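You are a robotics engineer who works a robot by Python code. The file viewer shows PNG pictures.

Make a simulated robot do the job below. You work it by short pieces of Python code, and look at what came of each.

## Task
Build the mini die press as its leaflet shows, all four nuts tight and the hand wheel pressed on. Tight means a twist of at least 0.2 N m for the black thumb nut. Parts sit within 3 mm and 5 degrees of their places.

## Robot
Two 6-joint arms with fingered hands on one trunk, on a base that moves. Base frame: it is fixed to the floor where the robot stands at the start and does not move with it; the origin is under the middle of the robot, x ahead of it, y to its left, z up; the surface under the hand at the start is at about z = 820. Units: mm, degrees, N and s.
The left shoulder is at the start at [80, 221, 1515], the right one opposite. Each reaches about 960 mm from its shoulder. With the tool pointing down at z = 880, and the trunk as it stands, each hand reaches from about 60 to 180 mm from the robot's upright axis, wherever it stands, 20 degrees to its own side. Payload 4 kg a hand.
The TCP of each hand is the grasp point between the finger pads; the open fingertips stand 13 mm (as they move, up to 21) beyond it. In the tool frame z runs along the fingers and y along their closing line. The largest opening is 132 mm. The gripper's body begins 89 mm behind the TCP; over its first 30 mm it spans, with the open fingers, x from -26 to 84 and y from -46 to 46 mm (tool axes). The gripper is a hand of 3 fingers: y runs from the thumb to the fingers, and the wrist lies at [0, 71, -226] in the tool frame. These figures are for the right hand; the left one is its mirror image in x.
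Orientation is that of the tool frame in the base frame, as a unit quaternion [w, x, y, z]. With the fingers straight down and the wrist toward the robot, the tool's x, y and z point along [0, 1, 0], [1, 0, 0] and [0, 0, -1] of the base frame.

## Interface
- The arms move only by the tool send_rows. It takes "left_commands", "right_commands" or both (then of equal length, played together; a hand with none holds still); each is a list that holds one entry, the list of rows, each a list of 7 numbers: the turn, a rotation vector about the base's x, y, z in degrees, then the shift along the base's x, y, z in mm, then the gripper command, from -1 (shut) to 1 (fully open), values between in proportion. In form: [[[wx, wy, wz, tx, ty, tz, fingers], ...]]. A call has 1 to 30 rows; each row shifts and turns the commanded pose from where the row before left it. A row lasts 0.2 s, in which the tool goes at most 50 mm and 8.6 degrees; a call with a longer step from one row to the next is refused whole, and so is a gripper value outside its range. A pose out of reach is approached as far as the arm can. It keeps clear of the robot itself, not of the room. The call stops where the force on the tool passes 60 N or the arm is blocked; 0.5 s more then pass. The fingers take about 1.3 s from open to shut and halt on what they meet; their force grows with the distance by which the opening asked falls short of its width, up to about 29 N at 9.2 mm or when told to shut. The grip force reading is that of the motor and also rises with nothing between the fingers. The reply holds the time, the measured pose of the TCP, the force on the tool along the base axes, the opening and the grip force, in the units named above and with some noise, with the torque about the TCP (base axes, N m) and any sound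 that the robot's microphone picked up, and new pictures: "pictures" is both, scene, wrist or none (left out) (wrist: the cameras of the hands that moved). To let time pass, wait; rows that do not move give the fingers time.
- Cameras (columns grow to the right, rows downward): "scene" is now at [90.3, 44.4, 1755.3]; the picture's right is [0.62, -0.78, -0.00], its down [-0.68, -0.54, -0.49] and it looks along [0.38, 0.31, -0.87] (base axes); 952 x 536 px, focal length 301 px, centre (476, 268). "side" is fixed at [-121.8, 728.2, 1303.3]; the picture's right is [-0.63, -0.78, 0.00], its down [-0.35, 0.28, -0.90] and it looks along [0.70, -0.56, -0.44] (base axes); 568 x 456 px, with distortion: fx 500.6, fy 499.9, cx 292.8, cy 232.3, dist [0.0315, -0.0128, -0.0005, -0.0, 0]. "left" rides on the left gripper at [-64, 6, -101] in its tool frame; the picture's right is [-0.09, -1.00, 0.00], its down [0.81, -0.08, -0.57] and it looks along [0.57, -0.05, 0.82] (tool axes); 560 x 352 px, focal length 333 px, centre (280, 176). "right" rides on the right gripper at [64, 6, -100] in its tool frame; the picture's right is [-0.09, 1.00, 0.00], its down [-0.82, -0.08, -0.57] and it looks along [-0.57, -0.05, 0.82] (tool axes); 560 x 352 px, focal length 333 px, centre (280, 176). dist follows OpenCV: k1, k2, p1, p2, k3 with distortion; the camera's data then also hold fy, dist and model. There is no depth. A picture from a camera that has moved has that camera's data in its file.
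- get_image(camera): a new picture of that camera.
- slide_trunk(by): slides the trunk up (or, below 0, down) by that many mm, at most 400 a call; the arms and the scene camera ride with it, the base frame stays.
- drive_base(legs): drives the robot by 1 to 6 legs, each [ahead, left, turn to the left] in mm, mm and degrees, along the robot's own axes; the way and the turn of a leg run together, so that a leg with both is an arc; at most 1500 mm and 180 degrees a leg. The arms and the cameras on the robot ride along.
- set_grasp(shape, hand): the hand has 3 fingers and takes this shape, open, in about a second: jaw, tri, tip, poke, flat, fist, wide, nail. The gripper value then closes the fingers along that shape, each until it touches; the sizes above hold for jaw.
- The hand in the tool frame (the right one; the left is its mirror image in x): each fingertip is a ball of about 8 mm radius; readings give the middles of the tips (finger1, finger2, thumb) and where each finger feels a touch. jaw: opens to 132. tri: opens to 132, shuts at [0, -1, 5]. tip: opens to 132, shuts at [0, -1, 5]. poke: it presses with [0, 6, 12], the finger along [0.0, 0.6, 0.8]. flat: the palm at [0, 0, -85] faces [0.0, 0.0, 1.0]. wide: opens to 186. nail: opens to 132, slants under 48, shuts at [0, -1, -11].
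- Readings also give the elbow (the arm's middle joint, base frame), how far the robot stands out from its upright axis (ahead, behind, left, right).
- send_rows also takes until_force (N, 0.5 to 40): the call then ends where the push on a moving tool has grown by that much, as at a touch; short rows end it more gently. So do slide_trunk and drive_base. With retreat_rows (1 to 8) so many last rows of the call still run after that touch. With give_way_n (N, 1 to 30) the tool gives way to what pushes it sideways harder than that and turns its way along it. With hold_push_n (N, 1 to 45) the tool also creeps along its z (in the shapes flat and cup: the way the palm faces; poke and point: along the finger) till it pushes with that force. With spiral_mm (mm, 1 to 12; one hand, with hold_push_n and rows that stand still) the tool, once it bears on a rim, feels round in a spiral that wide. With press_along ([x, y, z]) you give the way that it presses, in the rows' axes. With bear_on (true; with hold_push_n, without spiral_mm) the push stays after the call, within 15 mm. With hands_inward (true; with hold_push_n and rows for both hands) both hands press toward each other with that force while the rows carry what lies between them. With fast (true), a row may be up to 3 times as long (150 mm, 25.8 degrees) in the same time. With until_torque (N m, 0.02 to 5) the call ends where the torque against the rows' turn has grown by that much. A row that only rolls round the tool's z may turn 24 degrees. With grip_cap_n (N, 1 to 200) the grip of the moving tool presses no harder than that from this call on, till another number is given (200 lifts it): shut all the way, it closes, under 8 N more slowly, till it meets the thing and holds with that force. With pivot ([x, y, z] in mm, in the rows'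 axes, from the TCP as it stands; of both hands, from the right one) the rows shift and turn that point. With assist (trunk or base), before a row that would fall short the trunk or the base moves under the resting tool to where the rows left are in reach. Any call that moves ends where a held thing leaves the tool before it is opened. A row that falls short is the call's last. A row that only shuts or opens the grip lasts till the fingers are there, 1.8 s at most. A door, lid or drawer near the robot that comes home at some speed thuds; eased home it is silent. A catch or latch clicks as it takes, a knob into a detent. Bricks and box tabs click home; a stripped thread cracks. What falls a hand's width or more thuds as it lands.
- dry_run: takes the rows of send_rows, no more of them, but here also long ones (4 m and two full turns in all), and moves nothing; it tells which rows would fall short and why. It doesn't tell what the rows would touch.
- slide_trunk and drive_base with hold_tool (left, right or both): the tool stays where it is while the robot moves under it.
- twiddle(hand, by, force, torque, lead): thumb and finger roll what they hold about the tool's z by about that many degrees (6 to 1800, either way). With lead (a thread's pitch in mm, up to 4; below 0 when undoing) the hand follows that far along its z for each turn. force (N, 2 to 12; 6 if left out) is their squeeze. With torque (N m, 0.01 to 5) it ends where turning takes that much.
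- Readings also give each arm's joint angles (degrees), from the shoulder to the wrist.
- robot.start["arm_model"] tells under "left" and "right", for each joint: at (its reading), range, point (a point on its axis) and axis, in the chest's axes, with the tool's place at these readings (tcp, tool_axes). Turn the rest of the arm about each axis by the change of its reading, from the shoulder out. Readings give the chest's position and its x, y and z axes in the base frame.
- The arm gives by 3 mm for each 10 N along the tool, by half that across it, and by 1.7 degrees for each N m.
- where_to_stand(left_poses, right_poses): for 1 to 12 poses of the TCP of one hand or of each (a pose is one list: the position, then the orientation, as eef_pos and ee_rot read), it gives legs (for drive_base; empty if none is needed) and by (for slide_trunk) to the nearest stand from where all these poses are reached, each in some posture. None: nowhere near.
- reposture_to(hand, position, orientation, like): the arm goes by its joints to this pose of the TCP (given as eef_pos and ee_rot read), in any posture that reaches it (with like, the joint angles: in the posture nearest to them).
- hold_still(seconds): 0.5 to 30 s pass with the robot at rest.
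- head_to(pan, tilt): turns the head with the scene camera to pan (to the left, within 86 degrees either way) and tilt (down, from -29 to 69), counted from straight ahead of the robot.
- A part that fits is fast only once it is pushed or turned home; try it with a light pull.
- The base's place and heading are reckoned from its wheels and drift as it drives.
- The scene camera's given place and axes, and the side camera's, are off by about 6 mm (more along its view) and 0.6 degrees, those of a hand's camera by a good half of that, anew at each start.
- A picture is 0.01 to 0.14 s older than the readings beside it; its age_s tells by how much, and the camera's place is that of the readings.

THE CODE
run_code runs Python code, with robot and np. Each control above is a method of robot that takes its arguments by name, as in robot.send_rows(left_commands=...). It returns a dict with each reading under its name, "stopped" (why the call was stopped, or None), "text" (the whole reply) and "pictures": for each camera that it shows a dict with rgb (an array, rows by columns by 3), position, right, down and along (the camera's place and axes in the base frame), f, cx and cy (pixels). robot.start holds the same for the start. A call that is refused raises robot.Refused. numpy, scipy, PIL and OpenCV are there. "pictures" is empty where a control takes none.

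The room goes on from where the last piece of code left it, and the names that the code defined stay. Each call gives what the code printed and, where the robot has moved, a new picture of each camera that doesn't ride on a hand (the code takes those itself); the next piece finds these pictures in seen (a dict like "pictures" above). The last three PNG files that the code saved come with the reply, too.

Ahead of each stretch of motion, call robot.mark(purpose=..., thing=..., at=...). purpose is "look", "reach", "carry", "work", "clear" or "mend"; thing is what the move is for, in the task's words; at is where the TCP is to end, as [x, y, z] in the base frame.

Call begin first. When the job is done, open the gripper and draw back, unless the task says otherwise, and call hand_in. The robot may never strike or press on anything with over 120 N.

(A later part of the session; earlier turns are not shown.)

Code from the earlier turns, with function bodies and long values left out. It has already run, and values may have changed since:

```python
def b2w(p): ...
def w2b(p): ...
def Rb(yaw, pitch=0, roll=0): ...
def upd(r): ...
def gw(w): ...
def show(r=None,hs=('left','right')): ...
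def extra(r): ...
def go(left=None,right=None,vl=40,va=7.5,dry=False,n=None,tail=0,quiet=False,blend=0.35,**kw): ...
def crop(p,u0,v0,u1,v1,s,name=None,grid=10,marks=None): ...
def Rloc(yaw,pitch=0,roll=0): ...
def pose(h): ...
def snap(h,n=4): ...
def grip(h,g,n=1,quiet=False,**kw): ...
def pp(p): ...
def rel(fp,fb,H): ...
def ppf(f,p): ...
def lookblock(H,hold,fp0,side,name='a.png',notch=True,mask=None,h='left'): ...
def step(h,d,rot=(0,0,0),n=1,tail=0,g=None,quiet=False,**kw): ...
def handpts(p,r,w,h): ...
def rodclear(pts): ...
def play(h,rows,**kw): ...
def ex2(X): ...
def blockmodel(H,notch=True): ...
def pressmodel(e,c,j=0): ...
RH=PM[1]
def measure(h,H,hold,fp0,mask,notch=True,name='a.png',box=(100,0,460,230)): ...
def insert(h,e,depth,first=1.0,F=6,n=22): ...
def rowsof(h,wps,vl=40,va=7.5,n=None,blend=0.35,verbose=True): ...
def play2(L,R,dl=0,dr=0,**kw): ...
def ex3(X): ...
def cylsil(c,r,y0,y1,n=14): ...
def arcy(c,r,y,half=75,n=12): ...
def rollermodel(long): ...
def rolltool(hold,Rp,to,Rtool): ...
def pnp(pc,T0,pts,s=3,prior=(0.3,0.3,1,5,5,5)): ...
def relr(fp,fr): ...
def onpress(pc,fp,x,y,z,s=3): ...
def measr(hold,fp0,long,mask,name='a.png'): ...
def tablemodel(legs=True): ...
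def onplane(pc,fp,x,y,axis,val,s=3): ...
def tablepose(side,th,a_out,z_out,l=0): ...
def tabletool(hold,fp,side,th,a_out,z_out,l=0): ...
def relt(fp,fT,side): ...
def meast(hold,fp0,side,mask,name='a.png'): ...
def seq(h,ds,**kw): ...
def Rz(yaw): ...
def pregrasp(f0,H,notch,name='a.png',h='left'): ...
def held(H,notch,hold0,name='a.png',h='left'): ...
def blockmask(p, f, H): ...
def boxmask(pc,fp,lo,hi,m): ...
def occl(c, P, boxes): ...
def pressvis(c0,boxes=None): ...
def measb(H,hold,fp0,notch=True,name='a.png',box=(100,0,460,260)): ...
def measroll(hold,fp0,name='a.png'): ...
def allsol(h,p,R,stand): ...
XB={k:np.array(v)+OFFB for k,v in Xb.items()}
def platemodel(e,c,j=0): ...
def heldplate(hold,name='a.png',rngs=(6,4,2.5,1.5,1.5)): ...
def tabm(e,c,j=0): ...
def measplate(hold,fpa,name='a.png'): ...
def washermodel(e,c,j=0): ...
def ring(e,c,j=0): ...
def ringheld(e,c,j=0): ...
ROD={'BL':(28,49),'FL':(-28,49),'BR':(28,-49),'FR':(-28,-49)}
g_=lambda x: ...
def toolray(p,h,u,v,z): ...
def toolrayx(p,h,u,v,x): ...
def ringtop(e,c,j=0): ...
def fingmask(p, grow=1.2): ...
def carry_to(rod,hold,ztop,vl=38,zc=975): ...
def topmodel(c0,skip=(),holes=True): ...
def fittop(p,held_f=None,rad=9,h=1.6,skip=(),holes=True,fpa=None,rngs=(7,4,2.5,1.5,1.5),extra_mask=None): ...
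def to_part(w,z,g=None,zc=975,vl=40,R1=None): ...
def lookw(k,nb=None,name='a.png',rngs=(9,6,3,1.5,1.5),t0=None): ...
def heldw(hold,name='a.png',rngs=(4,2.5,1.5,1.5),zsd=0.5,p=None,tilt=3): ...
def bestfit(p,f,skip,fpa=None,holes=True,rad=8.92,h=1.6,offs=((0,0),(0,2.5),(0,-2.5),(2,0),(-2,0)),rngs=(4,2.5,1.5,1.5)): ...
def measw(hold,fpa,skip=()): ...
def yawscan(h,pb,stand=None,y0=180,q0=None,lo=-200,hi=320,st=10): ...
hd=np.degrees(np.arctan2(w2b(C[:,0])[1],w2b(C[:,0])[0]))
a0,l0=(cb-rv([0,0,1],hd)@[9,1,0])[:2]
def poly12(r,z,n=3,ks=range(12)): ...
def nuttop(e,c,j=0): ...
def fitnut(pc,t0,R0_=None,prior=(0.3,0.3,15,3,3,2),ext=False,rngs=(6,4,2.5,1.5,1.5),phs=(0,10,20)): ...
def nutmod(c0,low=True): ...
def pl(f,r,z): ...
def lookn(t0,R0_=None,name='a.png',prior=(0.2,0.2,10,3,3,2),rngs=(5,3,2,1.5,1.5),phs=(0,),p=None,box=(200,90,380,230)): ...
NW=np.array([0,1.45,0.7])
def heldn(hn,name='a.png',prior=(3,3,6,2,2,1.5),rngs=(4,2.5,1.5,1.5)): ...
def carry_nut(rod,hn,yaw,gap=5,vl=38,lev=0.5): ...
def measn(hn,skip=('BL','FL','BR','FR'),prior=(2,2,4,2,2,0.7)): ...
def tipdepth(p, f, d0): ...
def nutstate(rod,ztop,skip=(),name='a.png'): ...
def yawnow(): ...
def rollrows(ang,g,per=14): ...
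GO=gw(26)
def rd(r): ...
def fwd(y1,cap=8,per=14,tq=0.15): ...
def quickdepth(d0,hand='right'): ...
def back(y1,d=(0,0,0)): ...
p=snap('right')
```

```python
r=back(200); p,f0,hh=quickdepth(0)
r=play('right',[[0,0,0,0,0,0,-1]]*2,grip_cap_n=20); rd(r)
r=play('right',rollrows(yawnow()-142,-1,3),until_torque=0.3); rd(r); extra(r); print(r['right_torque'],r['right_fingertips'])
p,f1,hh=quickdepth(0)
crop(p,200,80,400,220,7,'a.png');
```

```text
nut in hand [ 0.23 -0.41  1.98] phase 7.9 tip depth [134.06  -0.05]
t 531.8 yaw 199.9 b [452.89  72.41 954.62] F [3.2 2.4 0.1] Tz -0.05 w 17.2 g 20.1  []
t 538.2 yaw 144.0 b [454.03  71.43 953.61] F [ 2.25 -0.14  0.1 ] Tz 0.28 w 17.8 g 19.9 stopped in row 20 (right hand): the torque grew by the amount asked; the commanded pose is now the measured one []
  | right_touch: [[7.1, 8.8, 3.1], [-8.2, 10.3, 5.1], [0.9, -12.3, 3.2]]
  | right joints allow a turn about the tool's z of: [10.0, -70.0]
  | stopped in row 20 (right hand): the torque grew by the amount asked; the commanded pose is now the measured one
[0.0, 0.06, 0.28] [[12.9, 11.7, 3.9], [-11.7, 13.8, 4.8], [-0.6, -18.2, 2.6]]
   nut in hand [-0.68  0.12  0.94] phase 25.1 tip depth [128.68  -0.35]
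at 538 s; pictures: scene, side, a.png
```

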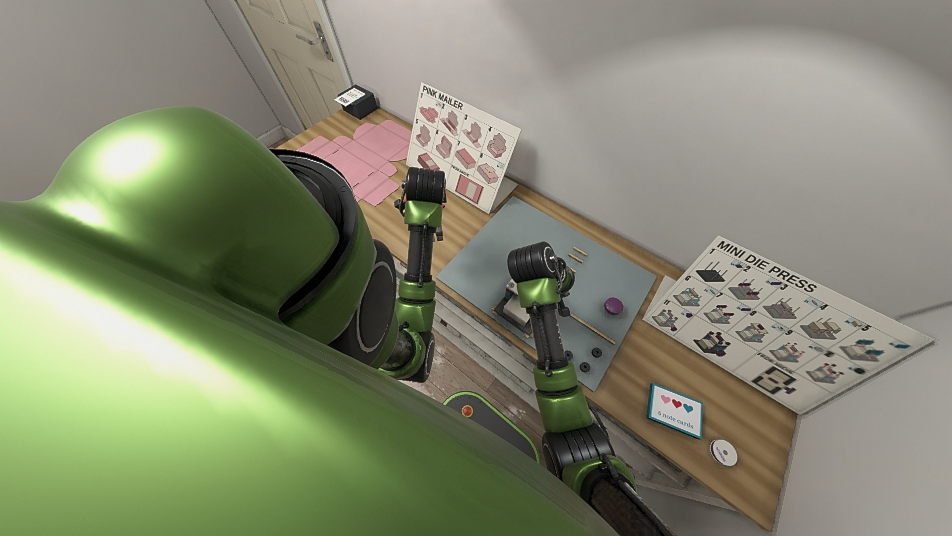

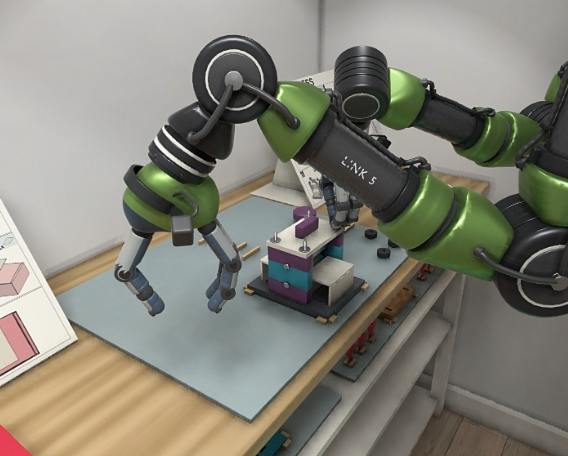

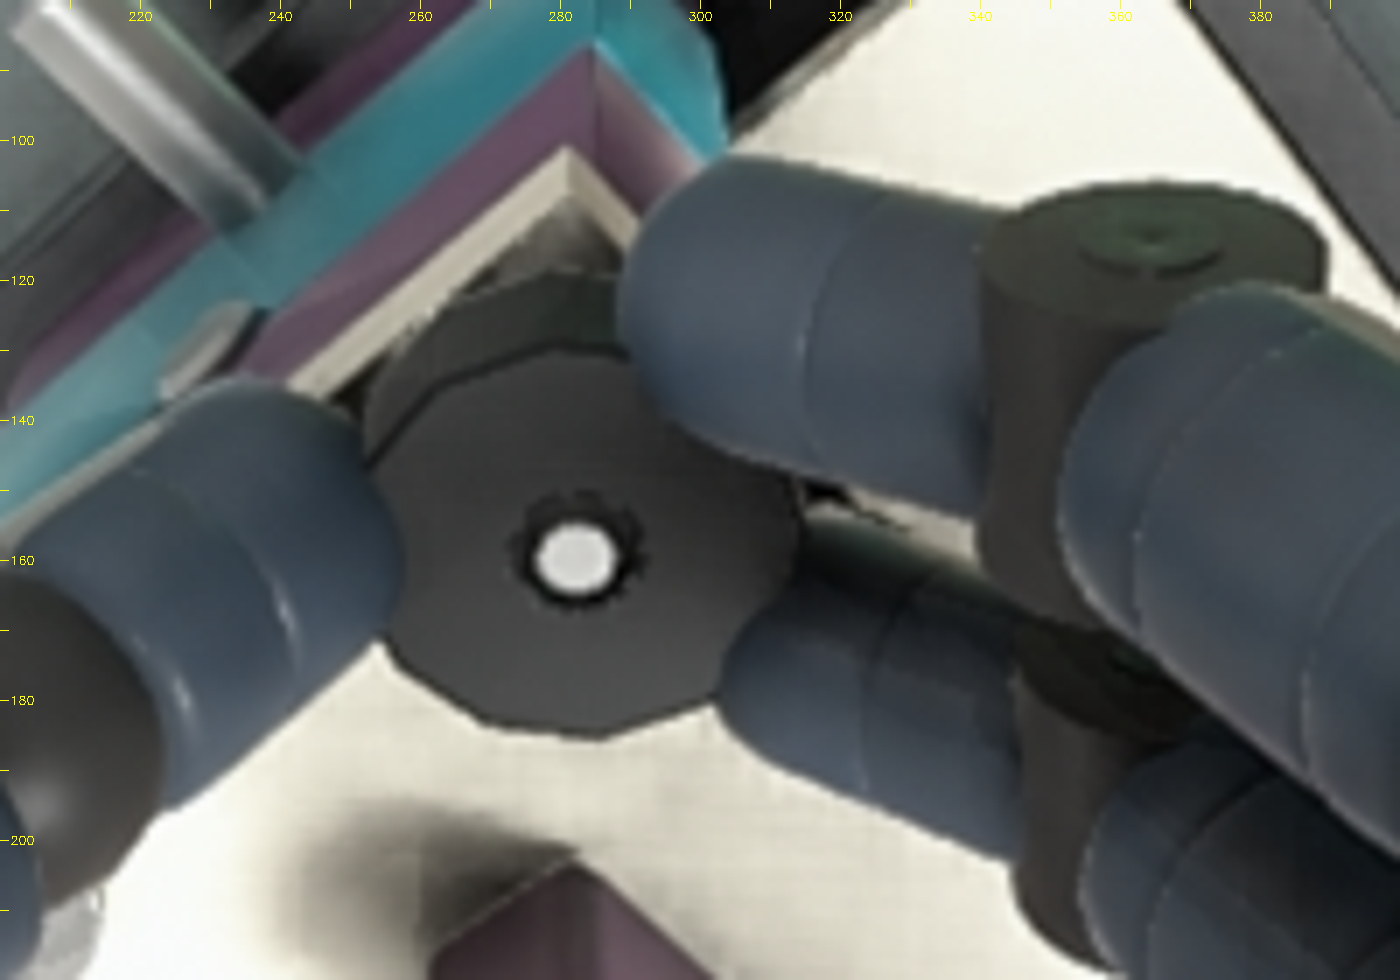

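```python
r=play('right',rollrows(9,-1,2.3),until_torque=0.09); rd(r); print(r['right_torque'],r['right_fingertips'])
p,f1,hh=quickdepth(0)
```

```text
t 539.7 yaw 135.6 b [454.25  69.95 954.38] F [ 1.79  0.41 -0.1 ] Tz 0.35 w 17.7 g 20.1  []
[0.01, 0.0, 0.35] [[12.9, 11.7, 3.9], [-11.8, 15.2, 5.3], [-0.6, -18.2, 2.6]]
   nut in hand [-0.55  0.31  0.85] phase 18.8 tip depth [121.87  -0.5 ]
at 540 s; pictures: scene, side
```

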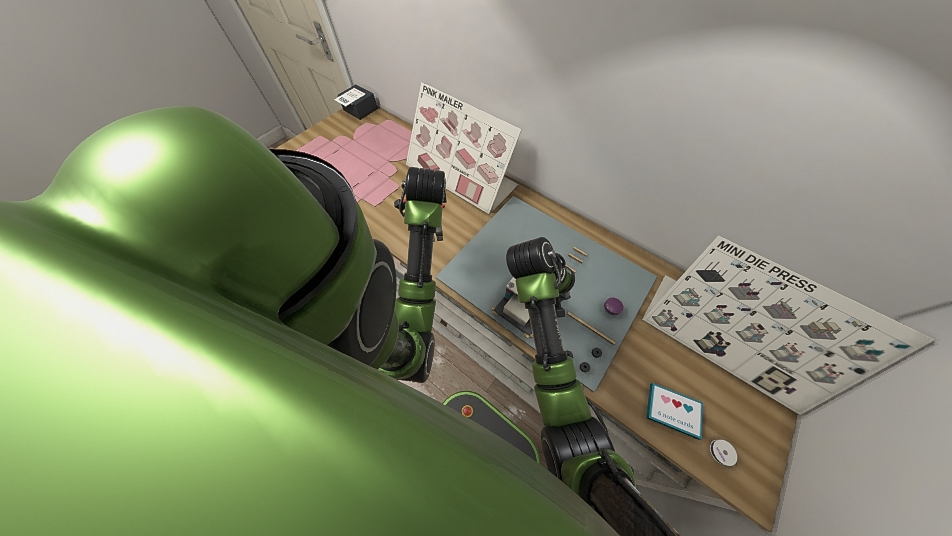

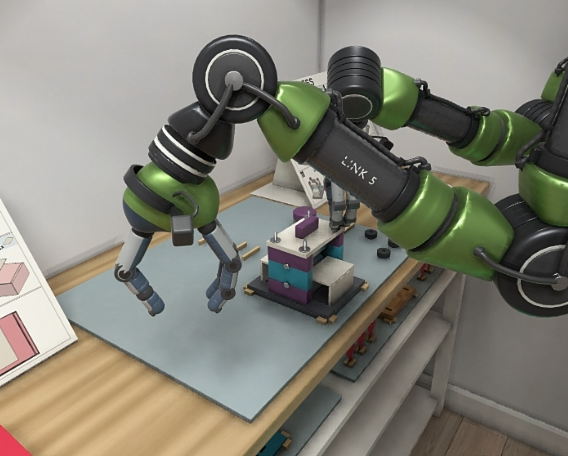

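```python
def boxd(P,lo,hi): return np.linalg.norm(np.maximum(0,np.maximum(np.array(lo)-P,P-np.array(hi))),axis=-1)
def clear(rod,yaw,zt=111,yt=21.5,others=()):
    R=Rloc(yaw); o=np.array([*ROD[rod],zt]); best=99
    for x,s in((12,1),(-12,1),(0,-1)):
        A=np.array([x,s*yt,4.5]); B=A+[0,s*13,-16]; C_=B+[0,s*16,-22]
        for P0,P1,r in((A,B,8.3),(B,B,10),(B,C_,9.5)):
            W=np.linspace(P0,P1,12)@R.T+o
            d=boxd(W,[0.5-7.8,-0.3-24.6,94],[0.5+7.8,-0.3+24.6,115.3])-r; best=min(best,d.min())
            for k in others:
                dr=np.maximum(np.linalg.norm(W[:,:2]-ROD[k],axis=1)-13,0); dz=np.maximum(W[:,2]-110.5,0); best=min(best,(np.hypot(dr,dz)-r).min())
    return best
for k in ROD:
    print(k,[y for y in range(60,330,5) if clear(k,y,others=[o for o in ROD if o!=k])>2.0])
print({y:round(clear('FR',y),1) for y in(135,200,205,210)})
for dz in(-85,-50,-20,0,20):
    s=(a0,l0,hd,dz); r=[]
    for h,y0 in(('right',170),('left',220)):
        for k,(x,y) in ROD.items():
            if k=='FR': continue
            o=yawscan(h,[482.3+x,120.5+y,954],stand=s,y0=y0,hi=400,st=5); ys=[y for y,v in o.items() if v[0]>=5]; r.append((h[0],k,(min(ys),max(ys)) if ys else None))
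    for k in['nFL','nBR','nFR']:
        for y0 in(190,210):
            o=yawscan('left',[*XB[k][:2],843],stand=s,y0=y0,hi=400,st=5); ys=[y for y,v in o.items() if v[0]>=5]
            if ys: break
        r.append(('l',k,(min(ys),max(ys)) if ys else None))
    print(dz,r)
```

```text
BL [75, 80, 85, 90, 95, 100, 105, 110, 115, 120, 125, 130, 135, 140, 145, 150, 155, 160, 165, 170, 175, 180, 280, 285, 290, 295, 300, 305, 310, 315, 320, 325]
FL [60, 65, 70, 75, 80, 85, 90, 95, 100, 105, 155, 160, 165, 170, 175, 180, 185, 190, 195, 200, 205, 210, 215, 220, 225, 230, 235, 240, 245, 250, 255, 260, 265]
BR [60, 65, 70, 75, 80, 180, 185, 190, 195, 200, 205, 210, 215, 220, 225, 230, 235, 240, 245, 250, 255, 260, 265, 270, 275, 280, 285]
FR [95, 100, 105, 110, 115, 120, 125, 130, 135, 140, 145, 150, 155, 160, 165, 170, 175, 180, 185, 190, 195, 200, 255, 260, 265, 270, 275, 280, 285, 290, 295, 300, 305, 310, 315, 320, 325]
{135: np.float64(19.1), 200: np.float64(4.3), 205: np.float64(1.9), 210: np.float64(-0.1)}
-85 [('r', 'BL', (125, 210)), ('r', 'FL', (135, 215)), ('r', 'BR', (125, 205)), ('l', 'BL', (190, 255)), ('l', 'FL', (190, 250)), ('l', 'BR', (175, 245)), ('l', 'nFL', (155, 245)), ('l', 'nBR', (150, 255)), ('l', 'nFR', (150, 240))]
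-50 [('r', 'BL', (110, 210)), ('r', 'FL', (125, 215)), ('r', 'BR', (120, 205)), ('l', 'BL', (190, 260)), ('l', 'FL', (190, 260)), ('l', 'BR', (175, 250)), ('l', 'nFL', (155, 255)), ('l', 'nBR', (150, 265)), ('l', 'nFR', (150, 250))]
-20 [('r', 'BL', (80, 210)), ('r', 'FL', (120, 215)), ('r', 'BR', (110, 205)), ('l', 'BL', (190, 270)), ('l', 'FL', (185, 265)), ('l', 'BR', (175, 255)), ('l', 'nFL', (150, 265)), ('l', 'nBR', (150, 395)), ('l', 'nFR', (145, 265))]
0 [('r', 'BL', (95, 215)), ('r', 'FL', (110, 215)), ('r', 'BR', (105, 205)), ('l', 'BL', (190, 270)), ('l', 'FL', (185, 270)), ('l', 'BR', (175, 260)), ('l', 'nFL', (150, 270)), ('l', 'nBR', (150, 395)), ('l', 'nFR', (145, 395))]
20 [('r', 'BL', (105, 215)), ('r', 'FL', (100, 215)), ('r', 'BR', (100, 205)), ('l', 'BL', (185, 275)), ('l', 'FL', (185, 270)), ('l', 'BR', (175, 265)), ('l', 'nFL', (150, 395)), ('l', 'nBR', (150, 275)), ('l', 'nFR', (145, 395))]
at 540 s; pictures: none, as the robot has not moved
```

```python
robot.mark(purpose='clear',thing='first thumb nut',at=[float(x) for x in pose('right')[0]+[0,0,65]])
grip('right',gw(30))
r=upd(robot.slide_trunk(by=65)); show(r); print(r['chest position'])
p,fp,f,hn,t=nutstate('FR',110)
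```

```text
right b [453.36  71.86 954.07] yaw 134.8 z [-0.03, -0.015, -0.999] F [-0.64 -0.75 -0.1 ] T [ 0.01 -0.   -0.01] w 32.7 g 0.0 q [-50, 18, 95, -43, -112, -103]
  | right joints allow a turn about the tool's z of: [0.0, -70.0]
[[12.1, 22.7, 4.5], [-11.6, 23.2, 4.6], [0.2, -24.8, 4.0]]
left b [ 440.28  429.35 1063.13] yaw -132.0 z [-0.01, -0.002, -1.0] F [-0.58  0.17  0.1 ] T [ 0.05 -0.02 -0.01] w 45.7 g 0.1 q [31, 1, 125, -11, -88, -166]
right b [ 453.99   70.81 1017.69] yaw 134.7 z [-0.029, -0.015, -0.999] F [ 0.18  0.26 -0.6 ] T [-0.02 -0.03  0.02] w 32.0 g 0.0 q [-50, 18, 95, -43, -111, -103]
[22.8, -13.8, 1493.5]
fit n 60 med 0.23 inl 0.87 x [ -5.5  -27.29   4.31  -4.57  -1.78   9.52] sd [1.62 1.93 1.69 0.29 0.16 0.9 ]
nut [450.21  68.45 961.52] in hand [ 2.6   0.43 56.29] normal [-0.47 -0.01  0.88] phase 16.1
fit n 89 med 0.1 inl 0.87 x [-0.28 -0.82 -0.5   1.6  -1.79  1.98] sd [0.18 0.33 0.1  0.58 0.36 0.3 ]
press [482.   118.21 843.98]
nut top in press [-29.67 -50.61 117.73] tip depth (np.float64(13.830107176426466), np.float64(10.426355017892252))
at 542 s; pictures: scene, side, a.png
```

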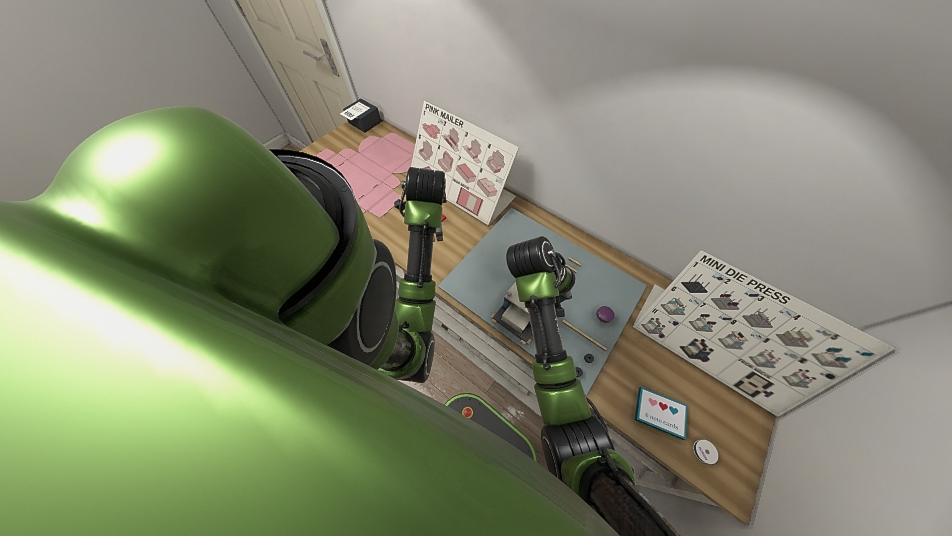

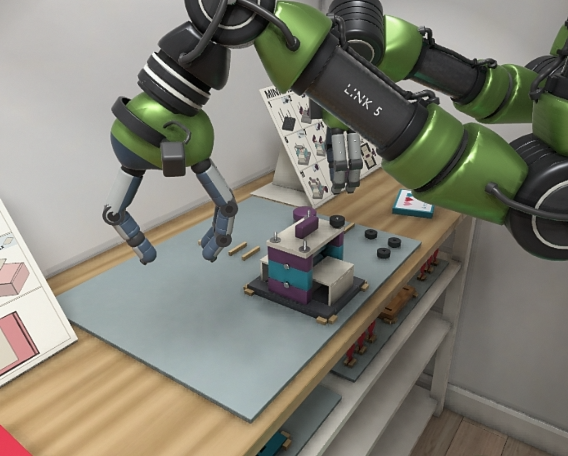

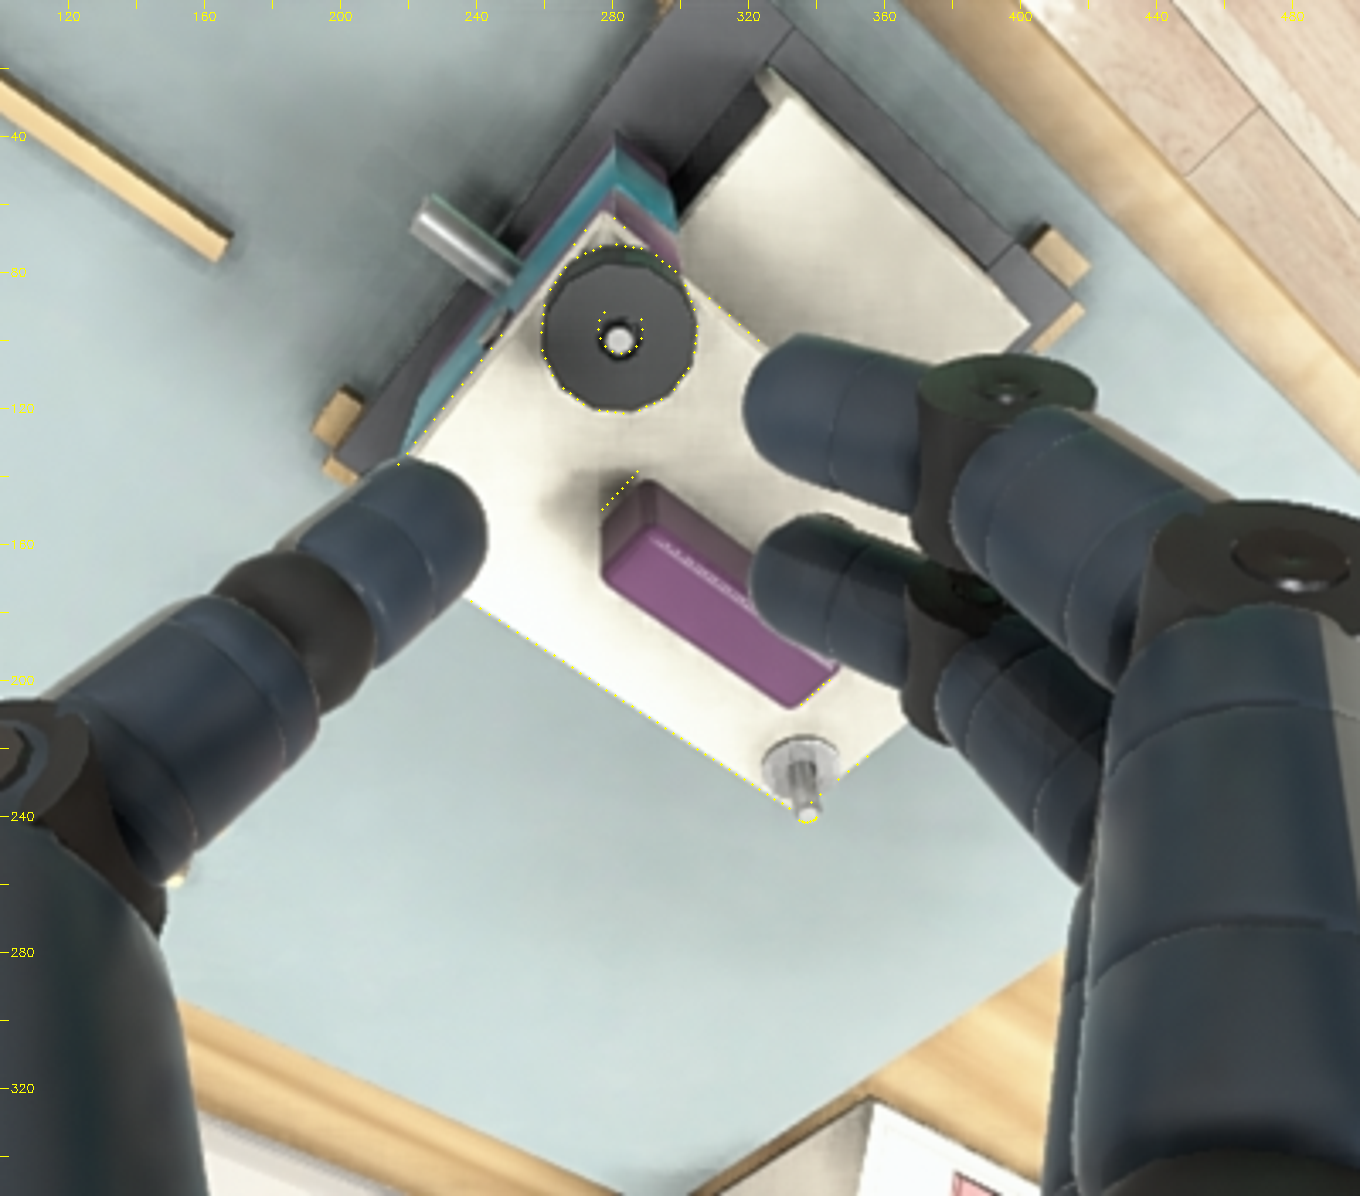

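```python
w=np.array([476.7,-114.6,842.5]); R1=Rb(165); Pg=b2w(w)-R1@NW
robot.mark(purpose='reach',thing='second thumb nut',at=[float(x) for x in Pg])
wp=[(Pg+[0,0,50]+b2w([-3,22,0]),R1),(Pg+[0,0,20],R1)]
rows,S,m=rowsof('right',wp); print([w2b(s[0]).round().tolist() for s in S])
go(right=wp,tail=1)
p,f,hh=lookn(b2w(w),phs=(0,10,20),rngs=(7,4,2,1.5,1.5),box=(200,60,380,200))
```

```text
right 9 min margin 4 q [ -25.   -5.   97.  -28.  -62. -134.]
[[454.0, 71.0, 1018.0], [455.0, 59.0, 1009.0], [459.0, 33.0, 989.0], [462.0, 8.0, 970.0], [465.0, -18.0, 950.0], [469.0, -44.0, 930.0], [472.0, -70.0, 911.0], [475.0, -94.0, 890.0], [477.0, -109.0, 871.0], [478.0, -115.0, 863.0]]
right b [ 476.   -116.87  866.01] yaw 164.8 z [0.004, 0.005, -1.0] F [ 0.15 -0.56  0.6 ] T [ 0.04 -0.02  0.01] w 32.0 g 0.2 q [-25, -6, 98, -28, -62, -134]
  | right joints allow a turn about the tool's z of: [90.0, -20.0]
fit n 64 med 0.22 inl 0.83 x [ -0.04  -0.07 -10.03   0.86  -0.72   0.02] sd [0.21 0.23 1.45 0.13 0.19 0.41]
nut [ 477.67 -115.16  842.52] in hand [-1.95 -1.1  23.51] normal [-0.  0.  1.] phase 30.0
at 544 s; pictures: scene, side, a.png
```

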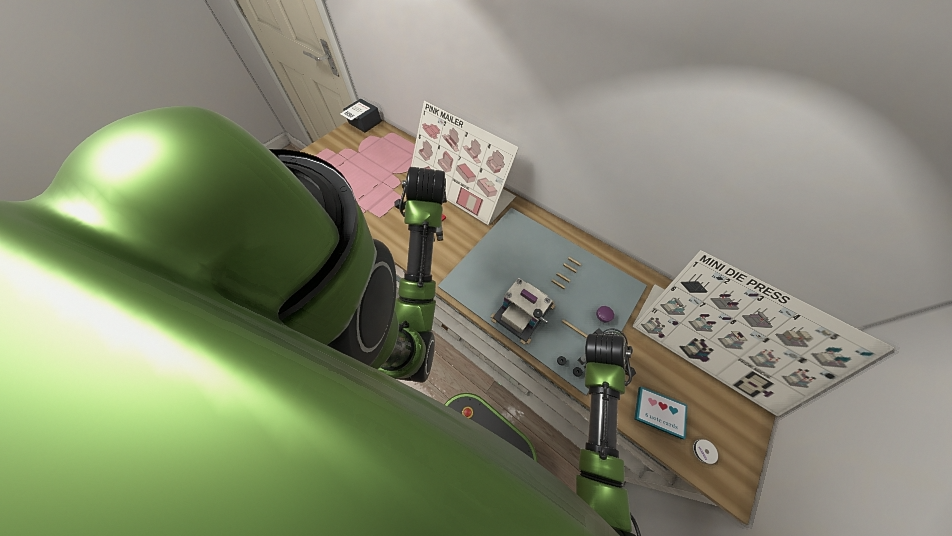

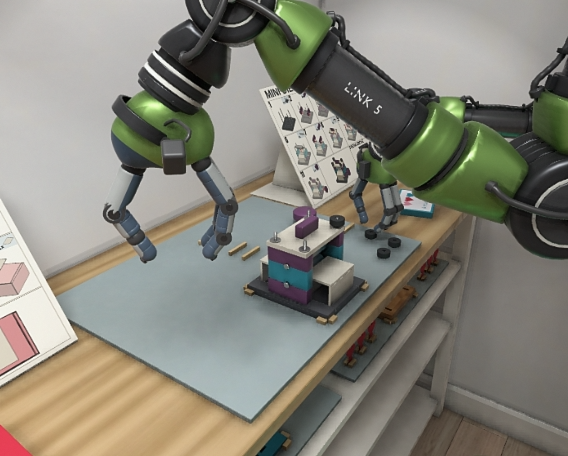

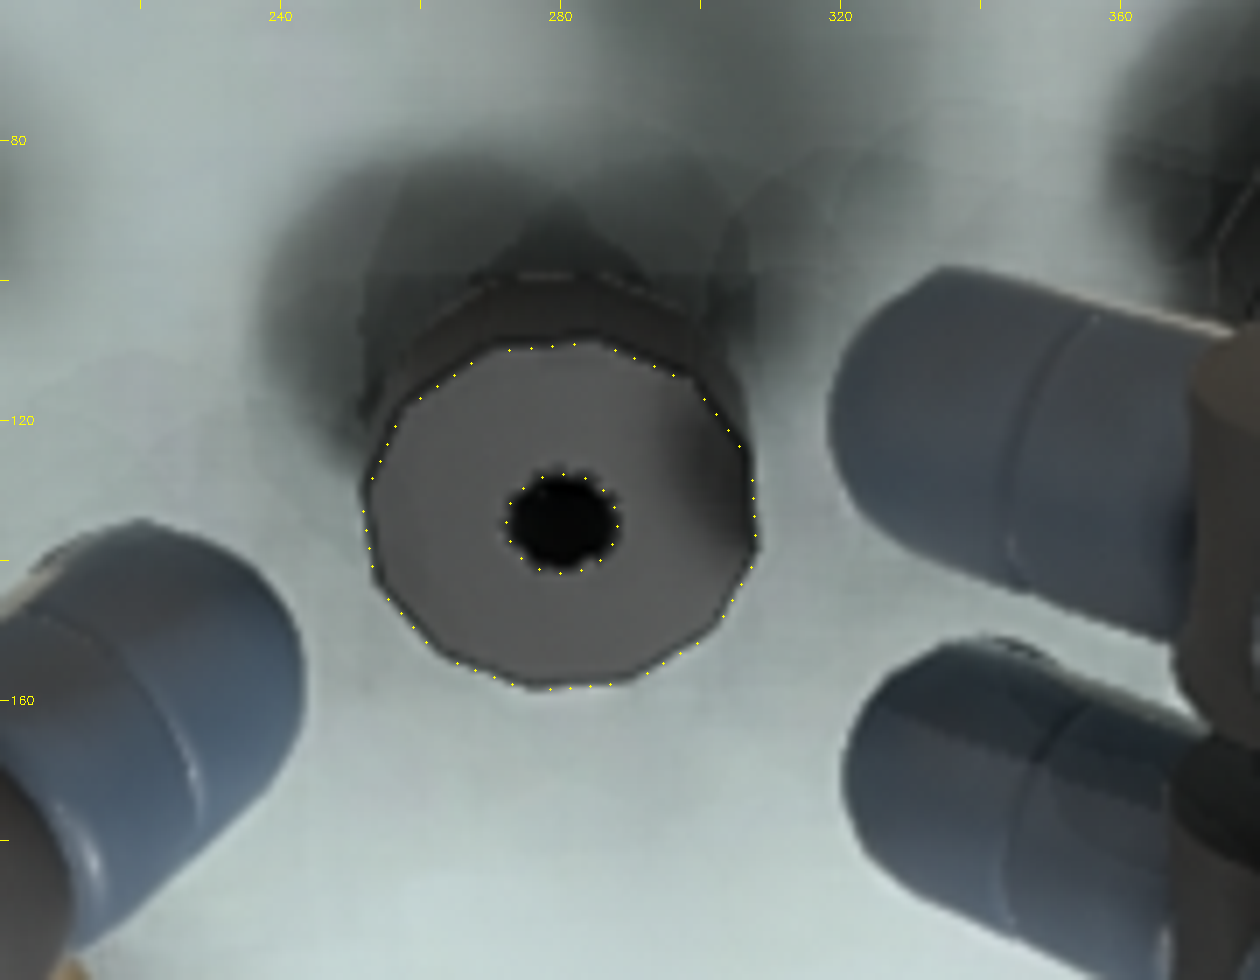

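```python
NW=np.array([0,1.2,1.8]); d=w2b(p['R']@(hh[1]-NW)); print(d); d=d*[0.5,0.5,1]+[0,0,1.5]
dxy=d*[1,1,0]; dz=d*[0,0,1]
seq('right',[dxy*0.6+dz*0.25,dxy*0.4+dz*0.3,dz*0.25,dz*0.13,dz*0.07,[0,0,0]])
p,f,hh=lookn(f['t'],f['R'])
```

```text
[  2.82   1.39 -21.69]
right b [ 479.79 -114.72  844.34] yaw 164.8 z [0.005, 0.005, -1.0] F [-0.04  0.22 -0.3 ] T [ 0.   -0.02 -0.01] w 32.0 g 0.1 q [-25, -5, 93, -29, -58, -132]
  | right joints allow a turn about the tool's z of: [100.0, -20.0]
fit n 64 med 0.18 inl 0.89 x [ 0.03 -0.02 -0.77 -0.42  0.54 -0.25] sd [0.19 0.19 1.19 0.07 0.17 0.29]
nut [ 477.25 -114.62  842.26] in hand [0.58 2.48 2.06] normal [-0.  0.  1.] phase 29.2
at 547 s; pictures: scene, side, a.png
```

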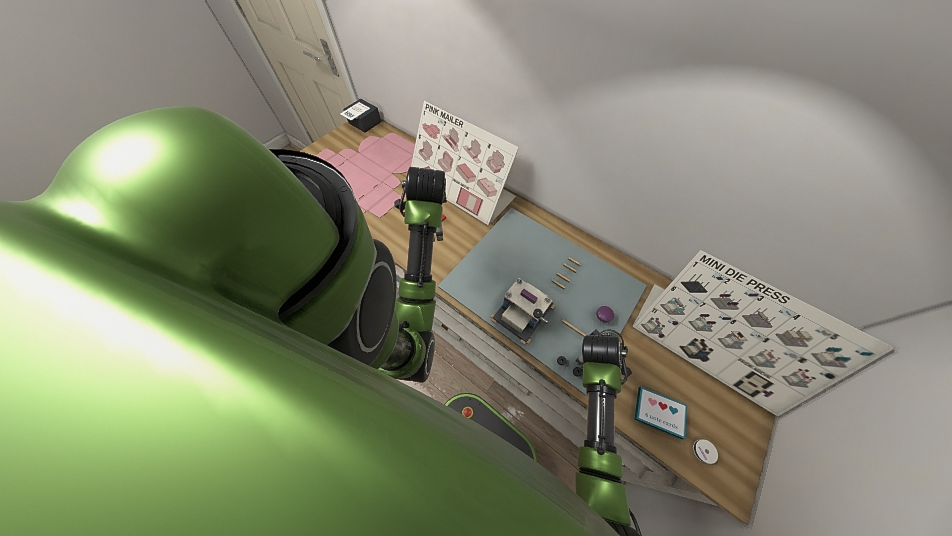

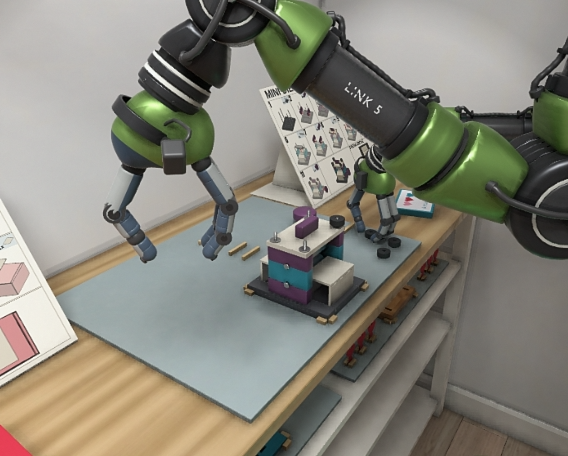

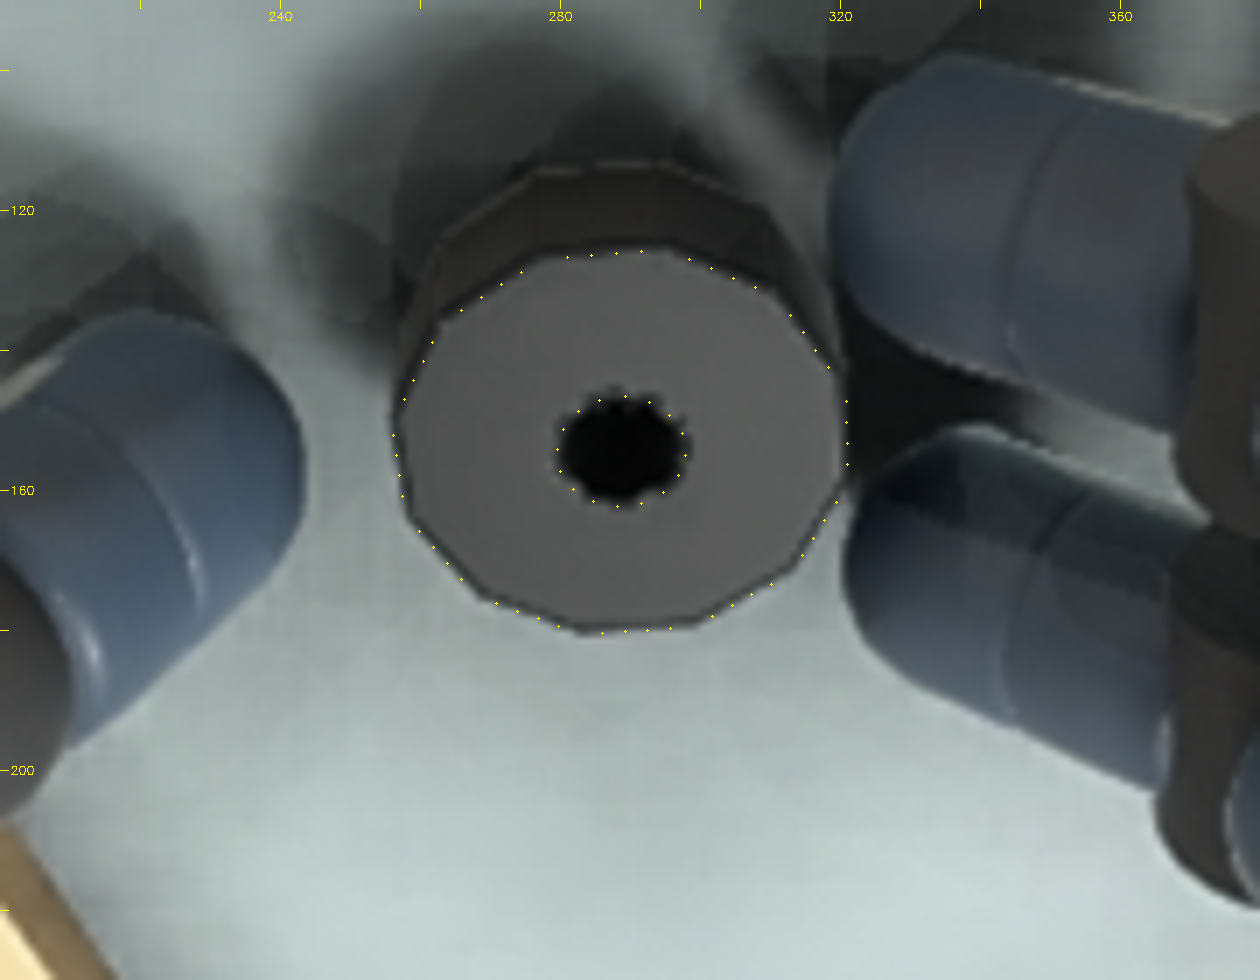

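```python
r=grip('right',-1,n=1,grip_cap_n=8)
p,f,hn=lookn(p['P']+p['R']@(hh[1]*[0.7,0.5,1]),f['R'],prior=(2,2,10,3,3,1),name=None)
if 13<r['right_gripper_width']<21 and f['R'][2,2]>0.995 and hn[1][2]<3.3:
    robot.mark(purpose='carry',thing='second thumb nut onto the back-left rod',at=[float(x) for x in pp([*ROD['BL'],RH+4])])
    carry_nut('BL',hn,177,gap=5.5,lev=0.3)
    p,fp,f,hn,t=measn(hn,skip=('FR','BL'),prior=(2,2,6,2,2,1))
```

```text
right b [ 480.03 -114.58  844.14] yaw 164.8 z [0.005, 0.005, -1.0] F [-0.38  0.84  0.1 ] T [ 0.05 -0.01 -0.04] w 18.4 g 7.9 q [-25, -5, 93, -29, -58, -132]
  | right_touch: [[8.0, 12.0, 5.3], [-7.2, 14.0, 4.5], [-1.2, -8.7, 3.8]]
  | right joints allow a turn about the tool's z of: [100.0, -20.0]
[[12.1, 17.1, 5.3], [-12.3, 17.2, 4.9], [0.1, -15.9, 3.5]]
fit n 49 med 0.17 inl 0.9 x [ 0.96 -2.21  1.97 -0.19  0.59 -0.67] sd [0.82 0.88 1.39 0.11 0.33 0.59]
nut [ 478.31 -114.18  841.6 ] in hand [0.09 1.77 2.53] normal [-0.04 -0.02  1.  ] phase 1.2
right 12 min margin 32 q [ -51.   26.   75.  -32.  -77. -126.]
[[480.0, -115.0, 844.0], [480.0, -112.0, 859.0], [483.0, -88.0, 883.0], [486.0, -65.0, 907.0], [488.0, -41.0, 932.0], [491.0, -17.0, 956.0], [494.0, 9.0, 975.0], [497.0, 39.0, 986.0], [501.0, 72.0, 989.0], [505.0, 106.0, 989.0], [509.0, 140.0, 989.0], [511.0, 162.0, 983.0], [512.0, 169.0, 975.0]]
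right b [511.25 169.3  974.82] yaw 177.4 z [-0.011, -0.012, -1.0] F [-0.24 -0.45 -0.1 ] T [ 0.01 -0.01 -0.01] w 18.2 g 7.5 q [-50, 26, 75, -32, -77, -127]
  | right_touch: [[8.5, 11.3, 4.8], [-7.0, 13.0, 5.0], [-0.7, -9.6, 4.5]]
  | right joints allow a turn about the tool's z of: [90.0, -40.0]
fit n 48 med 0.16 inl 0.83 x [-0.02 -0.28  0.59 -0.13  0.16 -0.07] sd [0.73 0.8  1.45 0.12 0.31 0.58]
nut [509.29 169.39 972.23] in hand [-0.03  1.93  2.61] normal [-0.03 -0.01  1.  ] phase 14.4
fit n 49 med 0.27 inl 0.88 x [ 0.01 -0.04 -0.7   1.73  1.   -1.76] sd [0.15 0.16 0.19 0.27 0.32 0.23]
press [482.13 121.   840.24]
nut top in press [ 26.65  48.73 131.97] bottom [ 27.01  48.84 117.47]
at 551 s; pictures: scene, side, a.png
```

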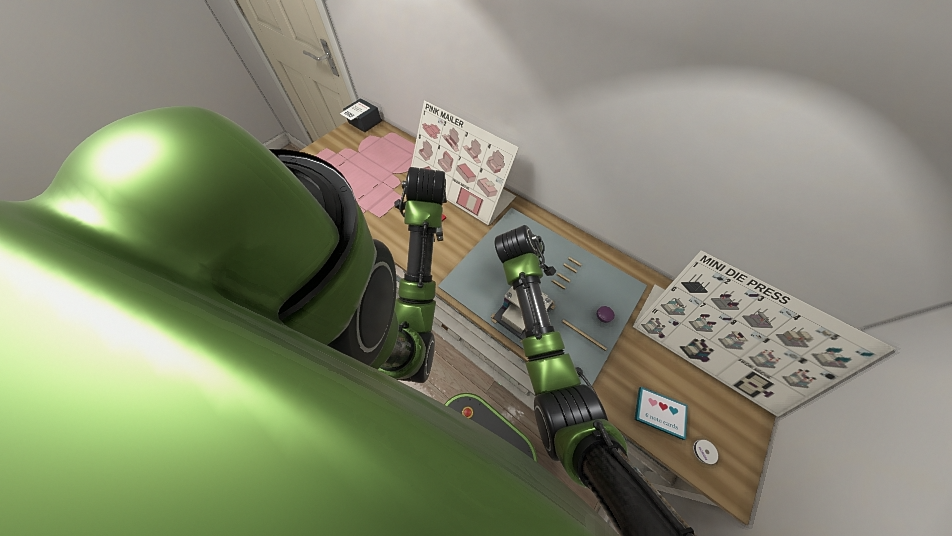

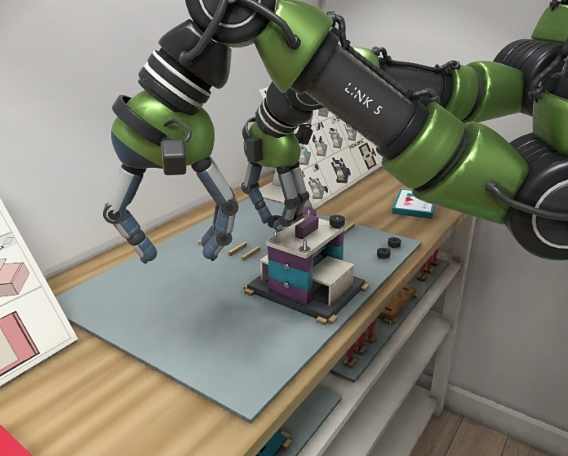

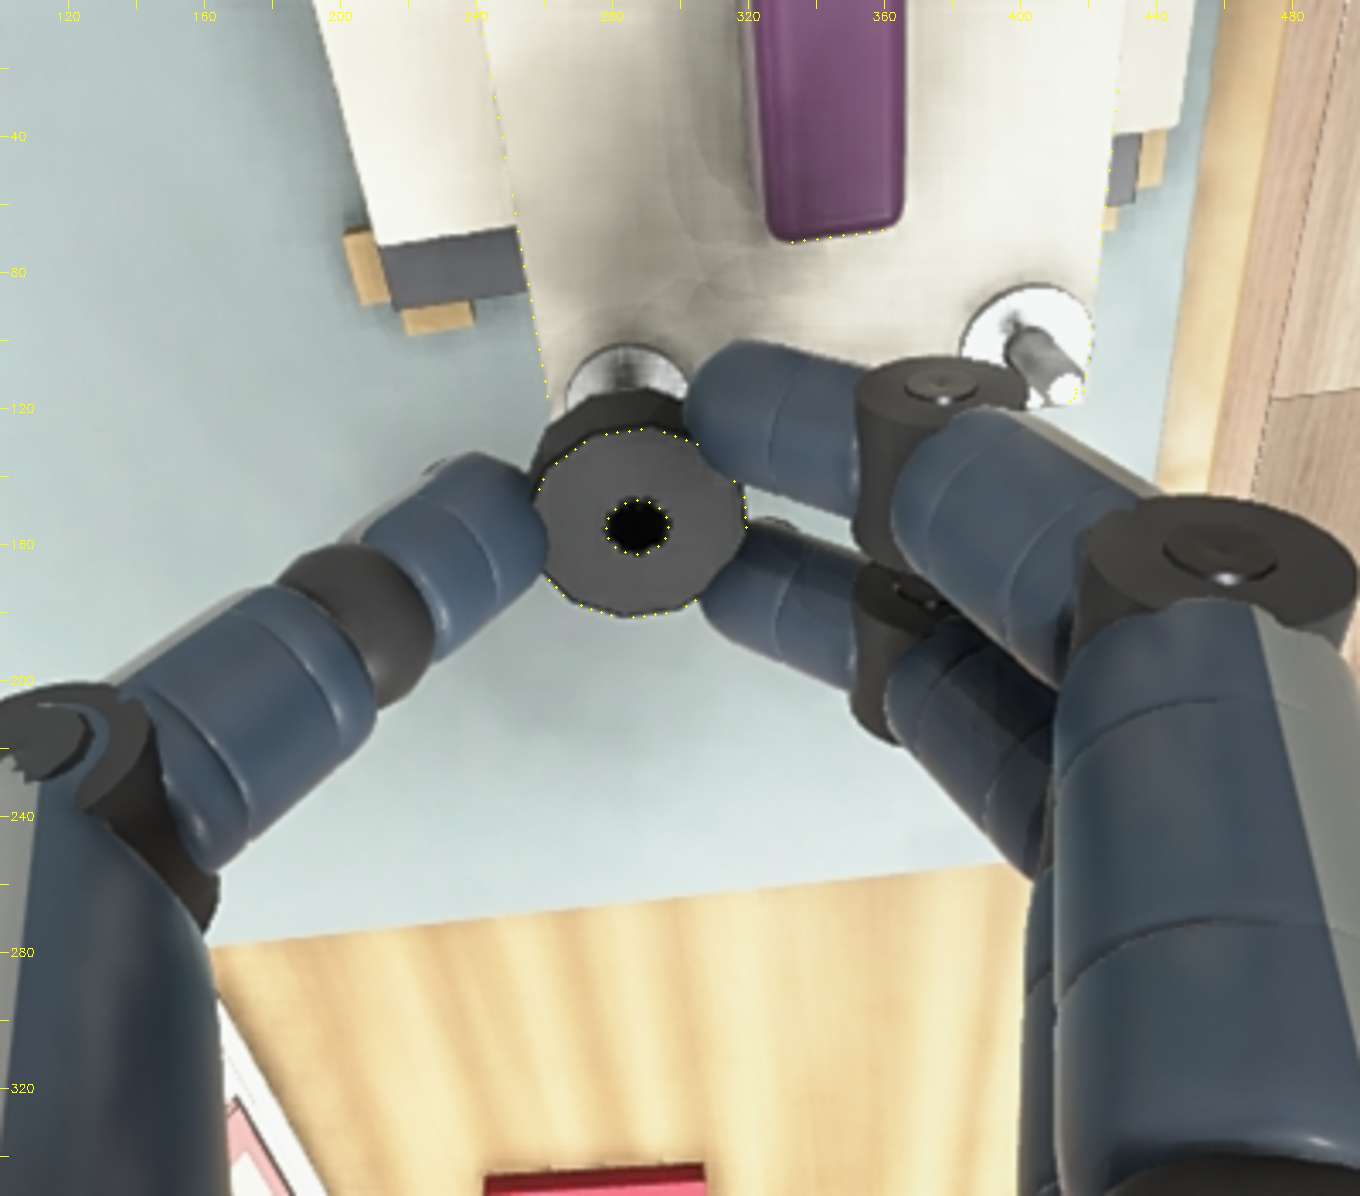

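```python
seq('right',[[0.3,0,-1.9],[0.3,0,-1.9],[0,0,-1.4]],until_force=2.5)
p,fp,f,hn,t=measn(hn,skip=('FR','BL'))
```

```text
right b [512.48 170.16 969.48] yaw 177.4 z [-0.009, -0.01, -1.0] F [-0.27  0.5  -0.7 ] T [ 0.03 -0.01 -0.02] w 18.2 g 8.1 q [-50, 26, 74, -32, -76, -126]
  | right_touch: [[8.3, 12.5, 5.4], [-7.4, 13.2, 4.7], [-0.6, -9.6, 3.7]]
  | right joints allow a turn about the tool's z of: [110.0, -40.0]
fit n 48 med 0.16 inl 0.83 x [-0.01 -0.1   0.17 -0.01  0.01  0.  ] sd [0.67 0.77 1.35 0.1  0.27 0.49]
nut [510.51 170.26 966.89] in hand [-0.04  1.95  2.61] normal [-0.03 -0.01  1.  ] phase 14.5
fit n 51 med 0.35 inl 0.84 x [ 0.04 -0.02 -0.51  0.66 -0.53 -0.66] sd [0.16 0.15 0.23 0.27 0.34 0.23]
press [483.06 121.97 841.34]
nut top in press [ 27.07  48.62 125.5 ] bottom [ 27.49  48.76 111.01]
at 552 s; pictures: scene, side, a.png
```

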